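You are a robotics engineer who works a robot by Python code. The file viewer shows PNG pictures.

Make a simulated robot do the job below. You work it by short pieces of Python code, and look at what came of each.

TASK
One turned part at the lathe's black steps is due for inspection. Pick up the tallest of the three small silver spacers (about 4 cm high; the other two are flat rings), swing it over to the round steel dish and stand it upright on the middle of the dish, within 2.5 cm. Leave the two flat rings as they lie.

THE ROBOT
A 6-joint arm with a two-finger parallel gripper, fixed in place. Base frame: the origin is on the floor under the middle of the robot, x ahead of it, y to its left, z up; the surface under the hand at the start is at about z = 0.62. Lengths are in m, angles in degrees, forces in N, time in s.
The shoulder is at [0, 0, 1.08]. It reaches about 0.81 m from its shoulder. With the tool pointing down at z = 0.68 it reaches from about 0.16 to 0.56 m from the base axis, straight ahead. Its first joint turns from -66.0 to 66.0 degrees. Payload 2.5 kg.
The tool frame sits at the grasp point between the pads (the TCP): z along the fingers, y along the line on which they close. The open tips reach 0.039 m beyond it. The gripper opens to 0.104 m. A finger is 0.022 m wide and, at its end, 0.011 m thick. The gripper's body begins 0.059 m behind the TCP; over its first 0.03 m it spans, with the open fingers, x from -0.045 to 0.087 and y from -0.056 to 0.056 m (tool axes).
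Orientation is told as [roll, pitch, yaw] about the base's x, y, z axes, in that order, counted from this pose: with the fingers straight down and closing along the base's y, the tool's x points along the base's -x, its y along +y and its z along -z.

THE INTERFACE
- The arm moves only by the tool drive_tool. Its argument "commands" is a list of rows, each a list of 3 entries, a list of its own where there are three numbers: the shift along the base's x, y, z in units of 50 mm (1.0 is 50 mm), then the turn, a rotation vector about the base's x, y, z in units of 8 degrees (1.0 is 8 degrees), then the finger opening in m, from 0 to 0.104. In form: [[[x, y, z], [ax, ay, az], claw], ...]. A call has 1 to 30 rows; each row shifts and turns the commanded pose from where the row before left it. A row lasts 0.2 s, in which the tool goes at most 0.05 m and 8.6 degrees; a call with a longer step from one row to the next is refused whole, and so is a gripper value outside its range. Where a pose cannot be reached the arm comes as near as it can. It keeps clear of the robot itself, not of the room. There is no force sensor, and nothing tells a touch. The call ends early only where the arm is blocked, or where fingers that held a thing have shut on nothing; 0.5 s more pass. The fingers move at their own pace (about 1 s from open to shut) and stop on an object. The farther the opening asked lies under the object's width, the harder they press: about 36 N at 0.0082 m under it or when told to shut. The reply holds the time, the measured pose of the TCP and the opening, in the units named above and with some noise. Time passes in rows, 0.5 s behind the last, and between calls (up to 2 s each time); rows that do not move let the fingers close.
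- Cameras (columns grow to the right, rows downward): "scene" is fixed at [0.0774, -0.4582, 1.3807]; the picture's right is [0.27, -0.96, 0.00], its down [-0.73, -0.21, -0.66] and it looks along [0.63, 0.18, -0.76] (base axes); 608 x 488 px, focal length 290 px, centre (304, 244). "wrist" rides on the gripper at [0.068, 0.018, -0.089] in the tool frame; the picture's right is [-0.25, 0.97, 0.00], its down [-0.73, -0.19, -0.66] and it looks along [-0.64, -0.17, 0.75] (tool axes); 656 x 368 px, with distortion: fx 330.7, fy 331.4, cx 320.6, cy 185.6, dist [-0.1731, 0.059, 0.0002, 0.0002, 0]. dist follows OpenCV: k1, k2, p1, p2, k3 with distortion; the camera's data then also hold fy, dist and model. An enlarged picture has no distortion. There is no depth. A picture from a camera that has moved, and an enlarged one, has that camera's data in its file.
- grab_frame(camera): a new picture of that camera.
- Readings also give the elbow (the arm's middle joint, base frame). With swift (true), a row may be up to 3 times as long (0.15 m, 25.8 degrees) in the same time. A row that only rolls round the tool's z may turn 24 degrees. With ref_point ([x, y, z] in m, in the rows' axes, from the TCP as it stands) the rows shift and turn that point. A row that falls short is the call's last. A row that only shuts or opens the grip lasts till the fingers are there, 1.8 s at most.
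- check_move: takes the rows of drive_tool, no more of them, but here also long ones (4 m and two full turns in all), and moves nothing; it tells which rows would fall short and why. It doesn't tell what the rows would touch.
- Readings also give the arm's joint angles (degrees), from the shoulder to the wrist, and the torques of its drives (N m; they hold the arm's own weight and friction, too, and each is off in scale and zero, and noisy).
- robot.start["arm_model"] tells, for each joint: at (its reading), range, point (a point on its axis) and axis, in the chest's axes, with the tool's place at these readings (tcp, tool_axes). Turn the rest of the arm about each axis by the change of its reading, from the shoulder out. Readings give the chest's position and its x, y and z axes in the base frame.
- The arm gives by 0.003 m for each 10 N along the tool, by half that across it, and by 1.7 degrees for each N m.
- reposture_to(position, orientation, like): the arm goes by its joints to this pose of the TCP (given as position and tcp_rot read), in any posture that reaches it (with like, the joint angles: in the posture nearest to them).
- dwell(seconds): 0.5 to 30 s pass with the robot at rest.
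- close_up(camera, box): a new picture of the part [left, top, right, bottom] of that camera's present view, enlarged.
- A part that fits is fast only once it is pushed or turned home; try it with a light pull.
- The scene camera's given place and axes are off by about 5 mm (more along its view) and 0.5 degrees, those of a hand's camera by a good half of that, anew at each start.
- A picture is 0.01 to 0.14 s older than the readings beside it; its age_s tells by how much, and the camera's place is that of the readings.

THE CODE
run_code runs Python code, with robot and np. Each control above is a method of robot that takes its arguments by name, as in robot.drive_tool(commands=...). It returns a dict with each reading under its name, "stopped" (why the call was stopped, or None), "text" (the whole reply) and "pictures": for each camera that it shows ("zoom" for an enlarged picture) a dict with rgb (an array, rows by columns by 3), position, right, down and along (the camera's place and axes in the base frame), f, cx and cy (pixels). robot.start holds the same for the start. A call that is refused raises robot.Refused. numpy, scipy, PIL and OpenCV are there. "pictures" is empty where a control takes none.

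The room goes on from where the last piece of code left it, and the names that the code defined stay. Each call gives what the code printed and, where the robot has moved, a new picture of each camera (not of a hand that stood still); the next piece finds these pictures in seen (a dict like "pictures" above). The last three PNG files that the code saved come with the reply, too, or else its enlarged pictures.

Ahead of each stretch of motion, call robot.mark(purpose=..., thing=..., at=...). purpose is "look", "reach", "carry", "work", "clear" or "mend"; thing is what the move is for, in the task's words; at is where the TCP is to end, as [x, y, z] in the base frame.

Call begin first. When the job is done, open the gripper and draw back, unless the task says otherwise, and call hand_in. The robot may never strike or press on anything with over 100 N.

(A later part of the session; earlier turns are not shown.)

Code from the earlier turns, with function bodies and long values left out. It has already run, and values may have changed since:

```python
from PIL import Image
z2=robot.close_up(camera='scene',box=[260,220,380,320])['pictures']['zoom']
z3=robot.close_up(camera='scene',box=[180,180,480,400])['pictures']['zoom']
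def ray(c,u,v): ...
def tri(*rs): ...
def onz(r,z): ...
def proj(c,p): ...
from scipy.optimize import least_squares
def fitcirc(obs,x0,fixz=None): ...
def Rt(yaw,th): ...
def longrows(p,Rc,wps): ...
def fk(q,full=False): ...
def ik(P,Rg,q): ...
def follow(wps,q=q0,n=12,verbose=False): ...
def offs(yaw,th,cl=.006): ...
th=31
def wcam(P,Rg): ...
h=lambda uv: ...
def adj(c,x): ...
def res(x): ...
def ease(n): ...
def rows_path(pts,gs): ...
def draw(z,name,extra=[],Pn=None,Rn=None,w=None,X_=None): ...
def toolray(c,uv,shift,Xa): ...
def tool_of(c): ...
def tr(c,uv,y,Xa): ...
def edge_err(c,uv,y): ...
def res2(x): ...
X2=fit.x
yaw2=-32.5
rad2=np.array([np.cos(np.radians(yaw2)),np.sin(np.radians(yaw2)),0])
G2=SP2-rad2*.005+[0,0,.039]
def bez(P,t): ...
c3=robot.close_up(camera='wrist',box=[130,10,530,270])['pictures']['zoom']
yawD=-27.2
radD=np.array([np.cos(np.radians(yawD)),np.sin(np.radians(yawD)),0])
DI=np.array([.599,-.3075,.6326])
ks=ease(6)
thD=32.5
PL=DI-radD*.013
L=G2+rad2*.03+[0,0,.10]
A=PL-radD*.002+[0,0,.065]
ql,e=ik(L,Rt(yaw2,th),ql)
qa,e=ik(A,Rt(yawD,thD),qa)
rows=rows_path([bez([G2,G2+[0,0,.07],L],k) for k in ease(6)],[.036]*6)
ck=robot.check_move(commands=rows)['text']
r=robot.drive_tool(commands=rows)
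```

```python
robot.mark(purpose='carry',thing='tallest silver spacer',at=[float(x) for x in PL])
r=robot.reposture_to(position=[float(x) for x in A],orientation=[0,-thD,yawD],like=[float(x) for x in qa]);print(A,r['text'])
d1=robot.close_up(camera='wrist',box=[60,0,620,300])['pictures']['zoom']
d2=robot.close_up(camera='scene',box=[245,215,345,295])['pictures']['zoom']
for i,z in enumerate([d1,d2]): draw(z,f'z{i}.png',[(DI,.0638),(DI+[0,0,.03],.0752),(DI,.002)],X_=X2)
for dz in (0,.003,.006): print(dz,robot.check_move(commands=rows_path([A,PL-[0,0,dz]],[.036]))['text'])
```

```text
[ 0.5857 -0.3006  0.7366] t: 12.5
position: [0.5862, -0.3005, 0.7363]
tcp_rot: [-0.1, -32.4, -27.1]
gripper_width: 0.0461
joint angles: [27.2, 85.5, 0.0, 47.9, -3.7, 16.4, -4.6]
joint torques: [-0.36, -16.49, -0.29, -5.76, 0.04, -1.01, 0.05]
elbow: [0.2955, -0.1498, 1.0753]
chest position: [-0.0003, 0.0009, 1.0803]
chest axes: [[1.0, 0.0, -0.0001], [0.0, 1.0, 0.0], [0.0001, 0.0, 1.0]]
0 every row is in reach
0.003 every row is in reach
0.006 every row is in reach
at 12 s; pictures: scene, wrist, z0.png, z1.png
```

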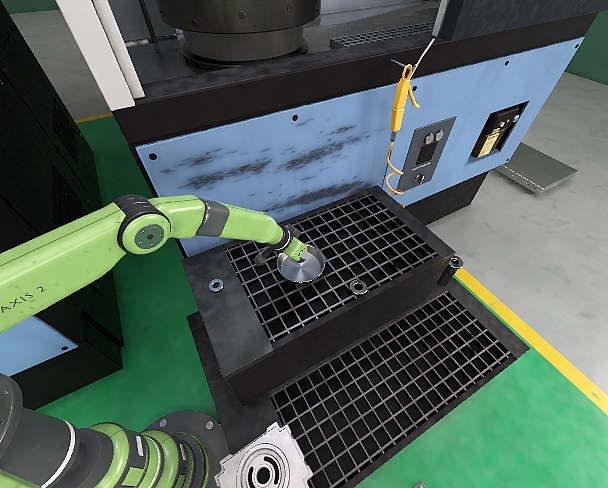

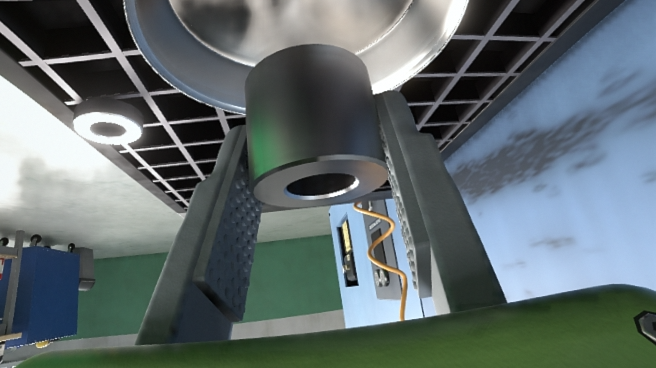

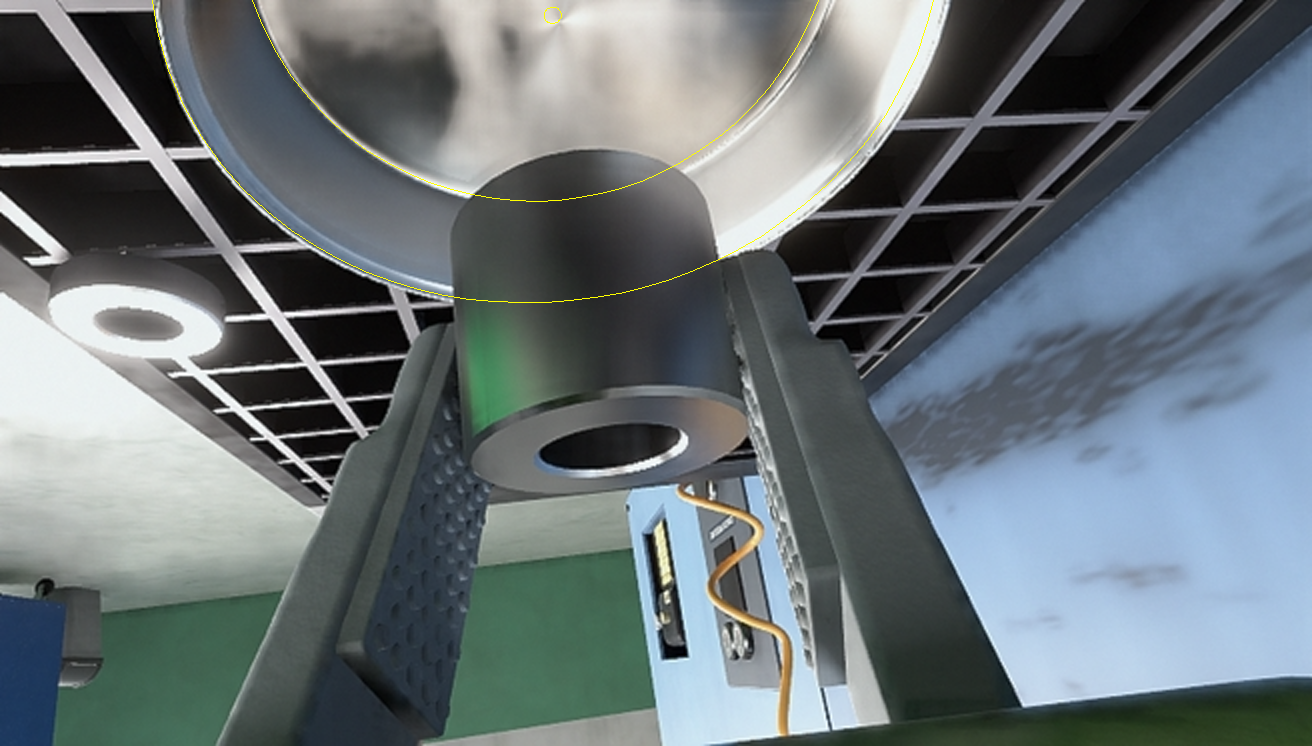

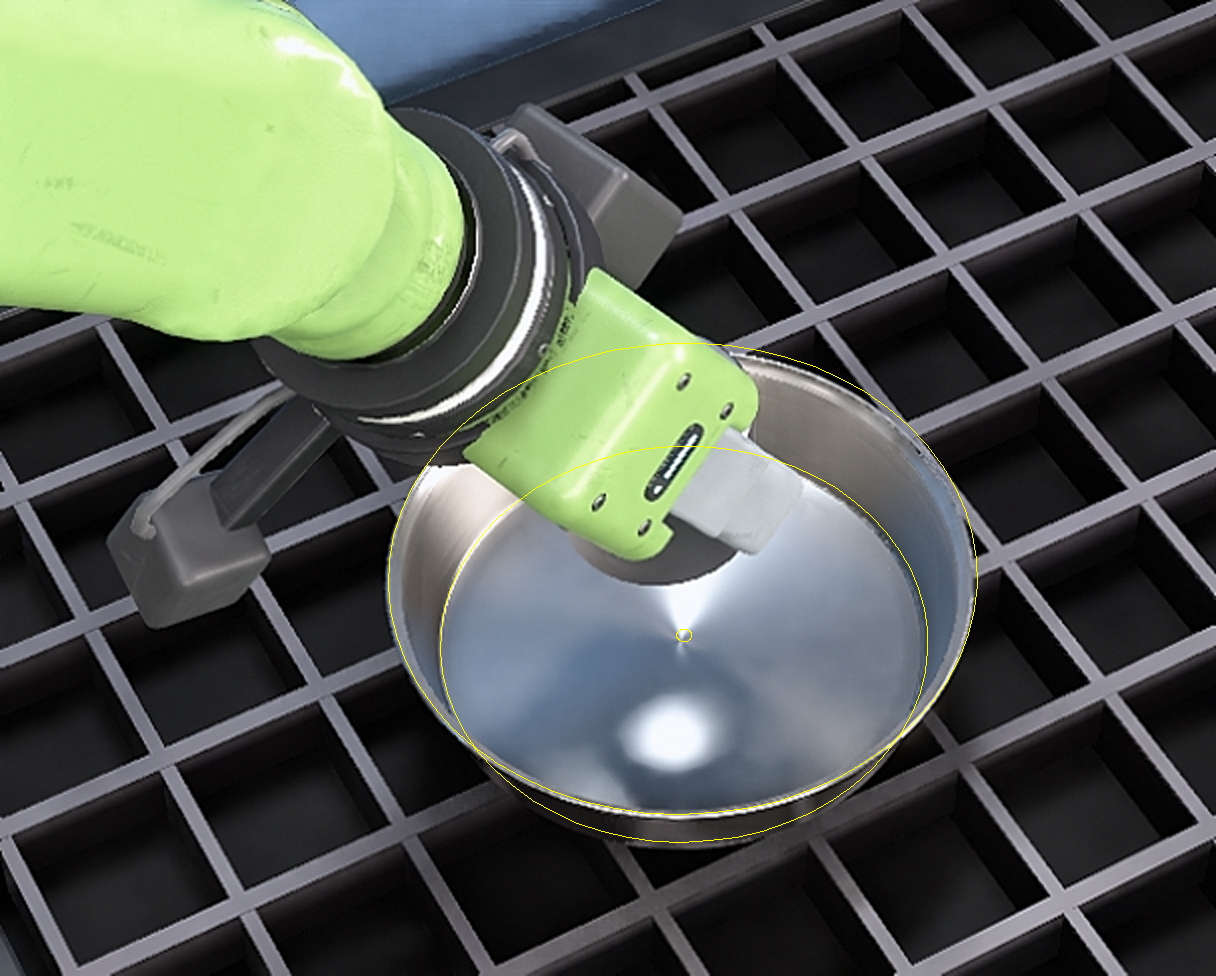

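```python
latD=np.array([-radD[1],radD[0],0])
PL2=PL+radD*.0015+latD*.001-[0,0,.0005]
ks=np.array([0,.08,.27,.51,.72,.87,.95,.985,1])
rows=rows_path([A+(PL2-A)*k for k in ks],[.036]*8)
ck=robot.check_move(commands=rows)['text'];print(ck);assert 'every row' in ck
robot.mark(purpose='carry',thing='tallest silver spacer',at=[float(x) for x in PL2])
r=robot.drive_tool(commands=rows);print(PL2,r['text'])
e1=robot.close_up(camera='wrist',box=[130,10,530,270])['pictures']['zoom']
e2=robot.close_up(camera='scene',box=[260,230,340,294])['pictures']['zoom']
for i,z in enumerate([e1,e2]): draw(z,f'z{i}.png',[(DI+[0,0,.03],.0752)],X_=X2)
```

```text
every row is in reach
[ 0.5892 -0.3014  0.6711] t: 14.1
position: [0.5882, -0.3002, 0.6754]
tcp_rot: [0.0, -32.3, -27.1]
gripper_width: 0.0461
joint angles: [27.1, 100.0, 0.0, 27.9, -5.6, 22.9, -6.0]
joint torques: [0.18, -12.72, -0.36, -3.78, 0.04, -0.86, 0.01]
elbow: [0.2867, -0.1453, 0.9948]
joints allow a turn about the tool's z of: [180.0, -160.0]
chest position: [-0.0005, 0.0009, 1.0803]
chest axes: [[1.0, 0.0, 0.0001], [0.0, 1.0, 0.0], [-0.0001, 0.0, 1.0]]
at 14 s; pictures: scene, wrist, z0.png, z1.png
```

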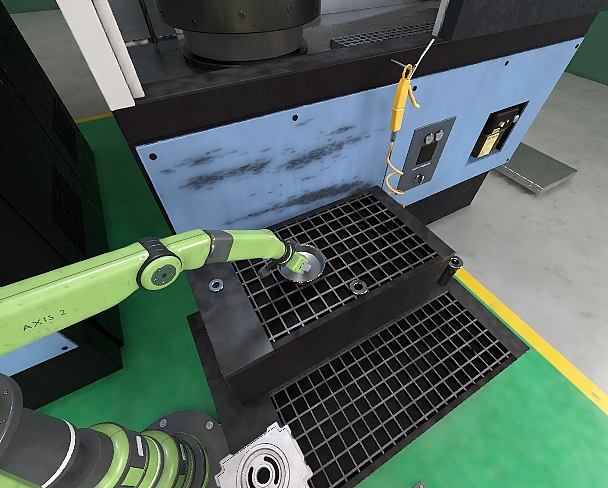

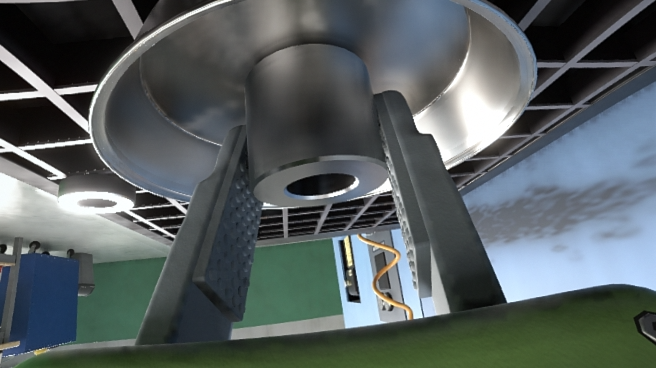

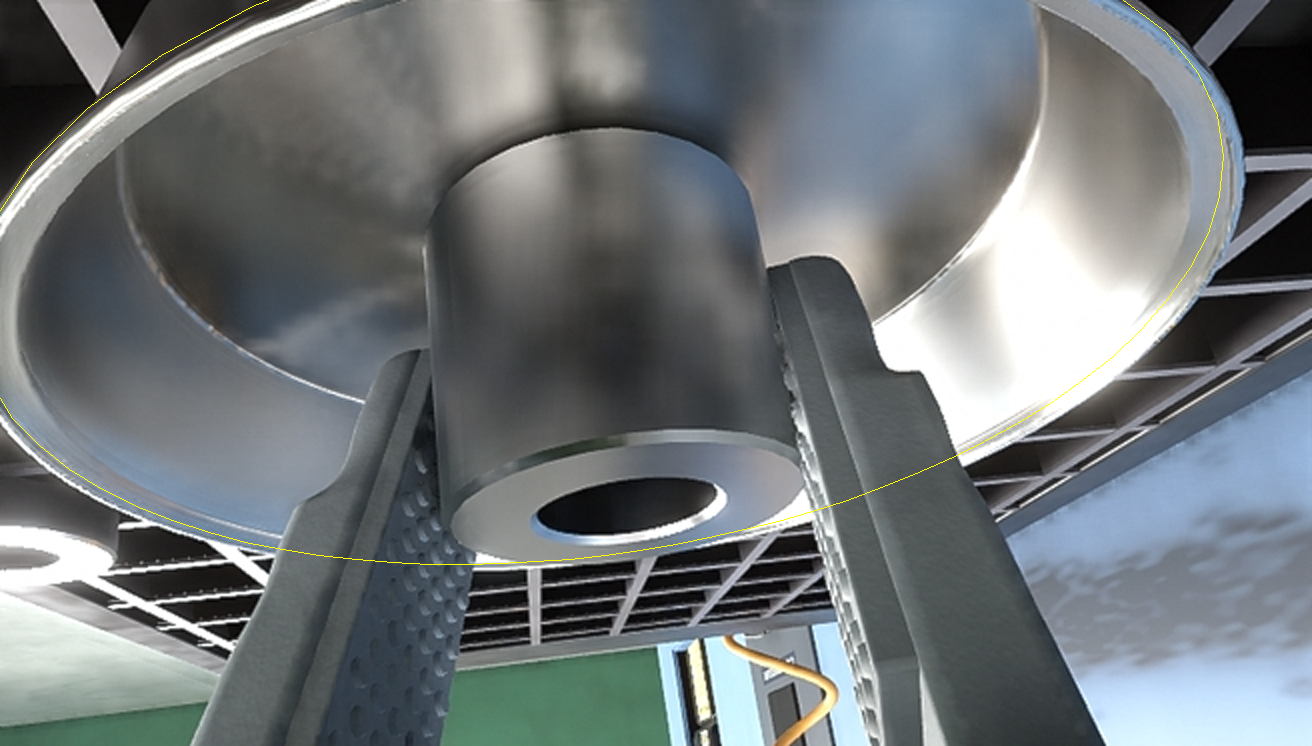

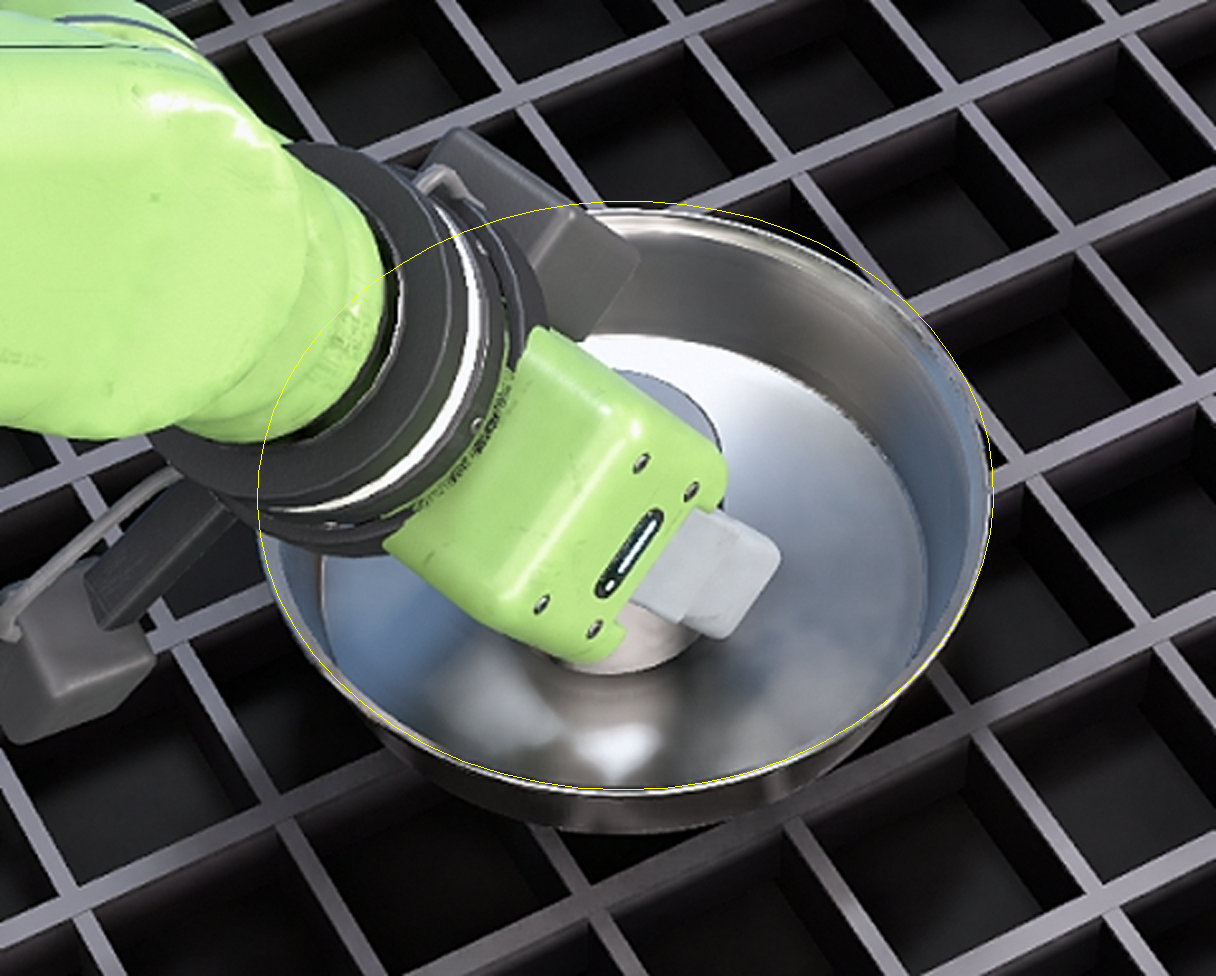

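```python
g=robot.grab_frame(camera='wrist');print(g['text'])
print(fk(np.array(r['joint angles'] if 'joint angles' in r else [27.1,100,0,27.9,-5.6,22.9,-6]))[0], fk(np.array([32.7,79.9,0,103.7,9.9,-40.1,10.5]))[0])
cc=adj(e1,X2)
ob=[h(uv) for uv in [(121,170),(165,283),(260,360),(360,400),(900,308),(1000,200),(1044,70)]]
f=least_squares(lambda y:[edge_err(cc,uv,np.r_[y,.0640]) for uv in ob],DI);print('dish floor',f.x,f.fun)
ob=[h(uv) for uv in [(450,522),(804,478),(680,429),(575,565)]]
f=least_squares(lambda y:[edge_err(cc,uv,np.r_[y,.0241]) for uv in ob],DI+[0,0,.04]);print('spacer top',f.x,f.fun);T=f.x
f=least_squares(lambda y:[edge_err(cc,h((605,127)),np.r_[T[:2]+radD[:2]*.001,y,.0241])],[.63]);print('spacer lower edge',f.x)
e3=robot.close_up(camera='wrist',box=[230,10,390,100])['pictures']['zoom'];draw(e3,'z0.png')
```

```text
taken
[ 0.589  -0.3012  0.6752] [ 0.3768 -0.2409  0.6609]
dish floor [ 0.5988 -0.3063  0.6343] [-0.0005  0.0025 -0.0012 -0.0029  0.003  -0.0006 -0.0005]
spacer top [ 0.5956 -0.3059  0.6778] [-0.0019 -0.0021  0.0043  0.0074]
spacer lower edge [0.6351]
at 14 s; pictures: z0.png
```

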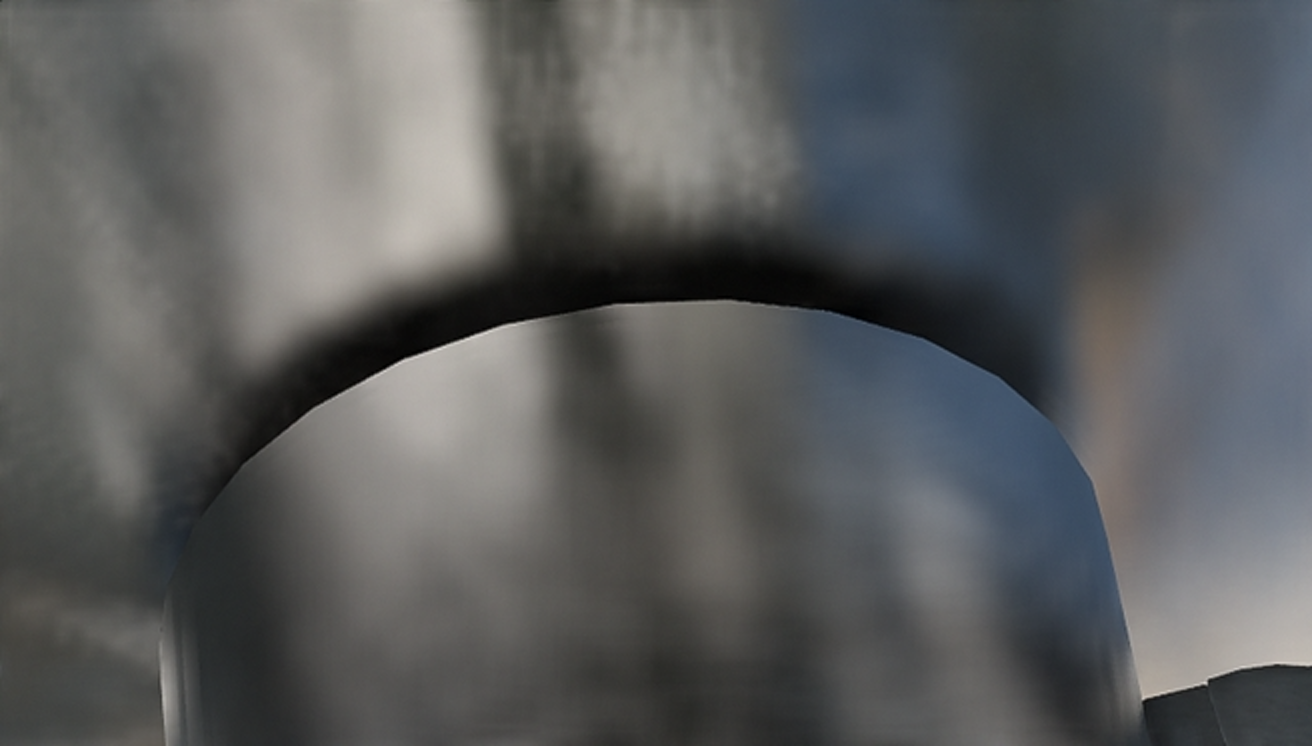

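```python
E=PL2-radD*.025+[0,0,.12]
rows=[[[0,0,0],[0,0,0],.068]]+rows_path([bez([PL2,PL2-radD*.004+[0,0,.06],E],k) for k in ease(7)],[.068,.068,.072,.08,.09,.104,.104])
ck=robot.check_move(commands=rows)['text'];print(ck);assert 'every row' in ck
robot.mark(purpose='clear',thing='tallest silver spacer',at=[float(x) for x in E])
r=robot.drive_tool(commands=rows);print(r['text'])
f1=robot.close_up(camera='scene',box=[260,230,340,294])['pictures']['zoom']
f2=robot.close_up(camera='scene',box=[180,180,480,400])['pictures']['zoom']
draw(f1,'z0.png',[(DI+[0,0,.03],.0752)],X_=X2);Image.fromarray(np.hstack([z3['rgb'],f2['rgb']])).save('z1.png')
```

```text
every row is in reach
t: 16.7
position: [0.5667, -0.2908, 0.7912]
tcp_rot: [0.0, -32.7, -27.0]
gripper_width: 0.104
joint angles: [27.1, 73.1, 0.0, 65.3, -2.2, 10.3, -3.0]
joint torques: [0.06, -13.62, -0.22, -3.99, 0.08, -0.48, -0.04]
elbow: [0.2883, -0.1495, 1.1493]
joints allow a turn about the tool's z of: [180.0, -170.0]
chest position: [-0.0004, 0.0009, 1.0803]
chest axes: [[1.0, 0.0, 0.0], [0.0, 1.0, 0.0], [0.0, 0.0, 1.0]]
at 17 s; pictures: scene, wrist, z0.png, z1.png
```

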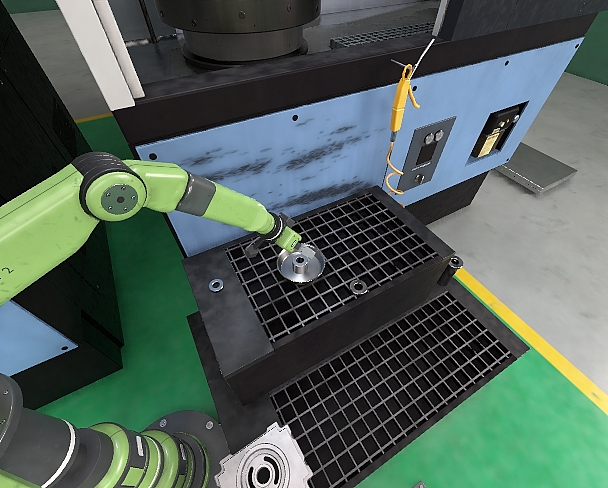

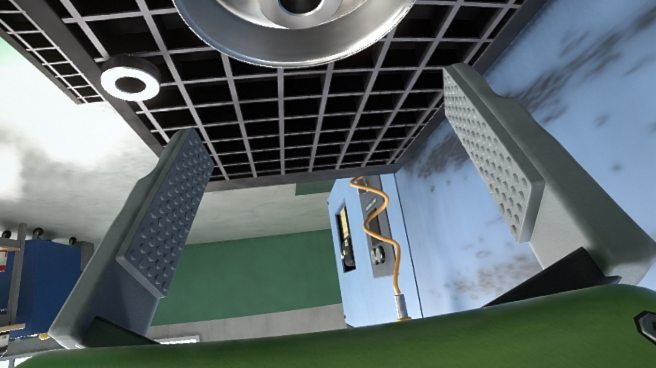

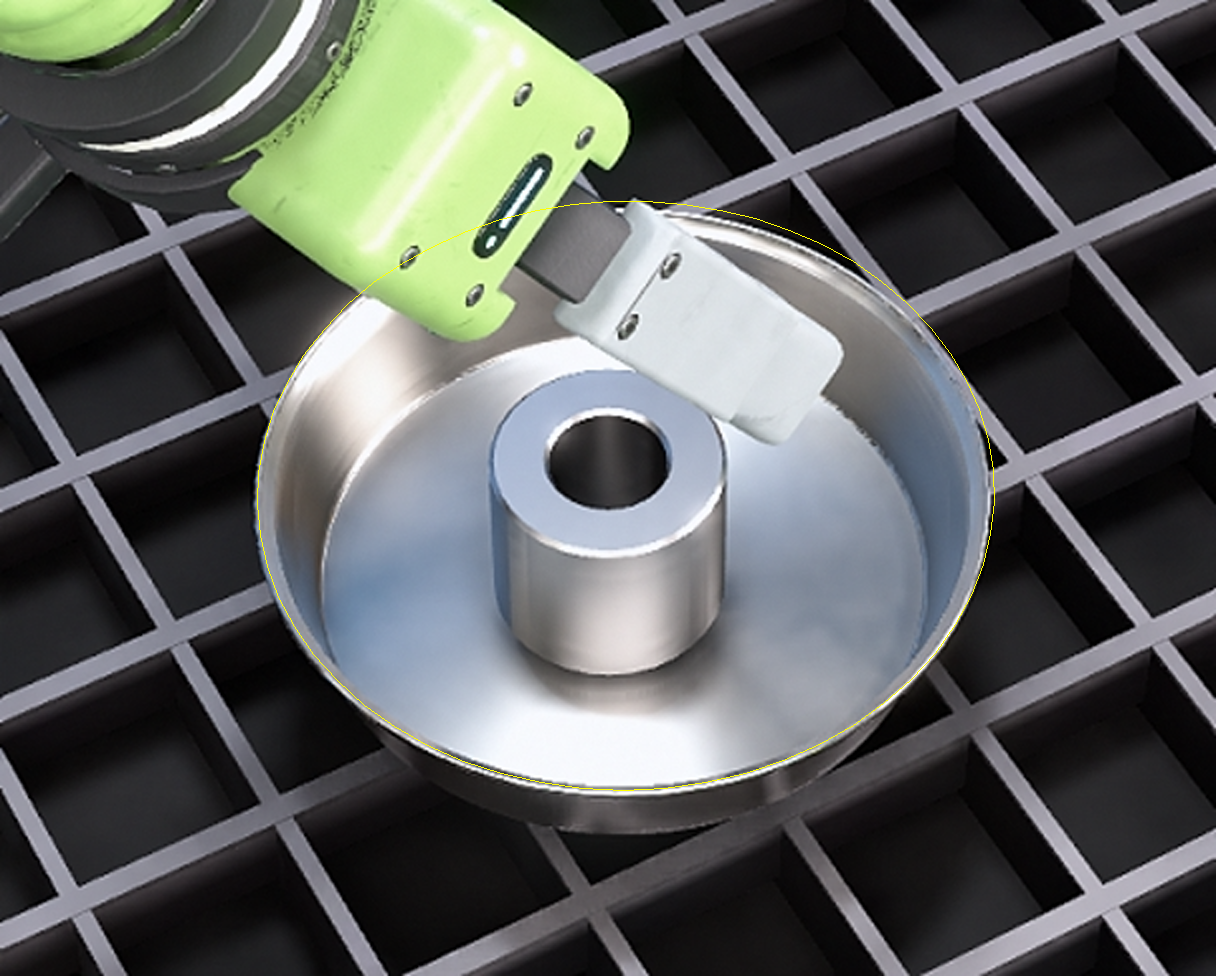

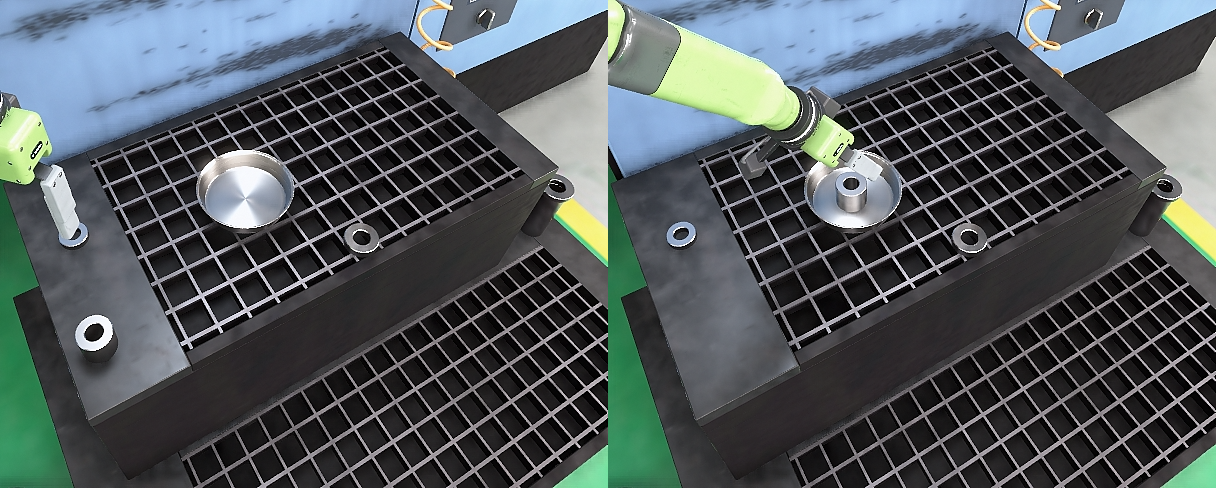

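```python
t_=onz(ray(adj(f1,X2),*h((608,459))),.634+.043); d_=onz(ray(adj(z2,X2),211.5,232),.634)
print(t_,d_,np.linalg.norm(t_[:2]-d_[:2]))
```

```text
[ 0.5925 -0.3057  0.677 ] [ 0.5965 -0.3072  0.634 ] 0.004184988814952427
at 17 s; pictures: none, as the robot has not moved
```

Request:
hand_in()

```text
Handed in.
```

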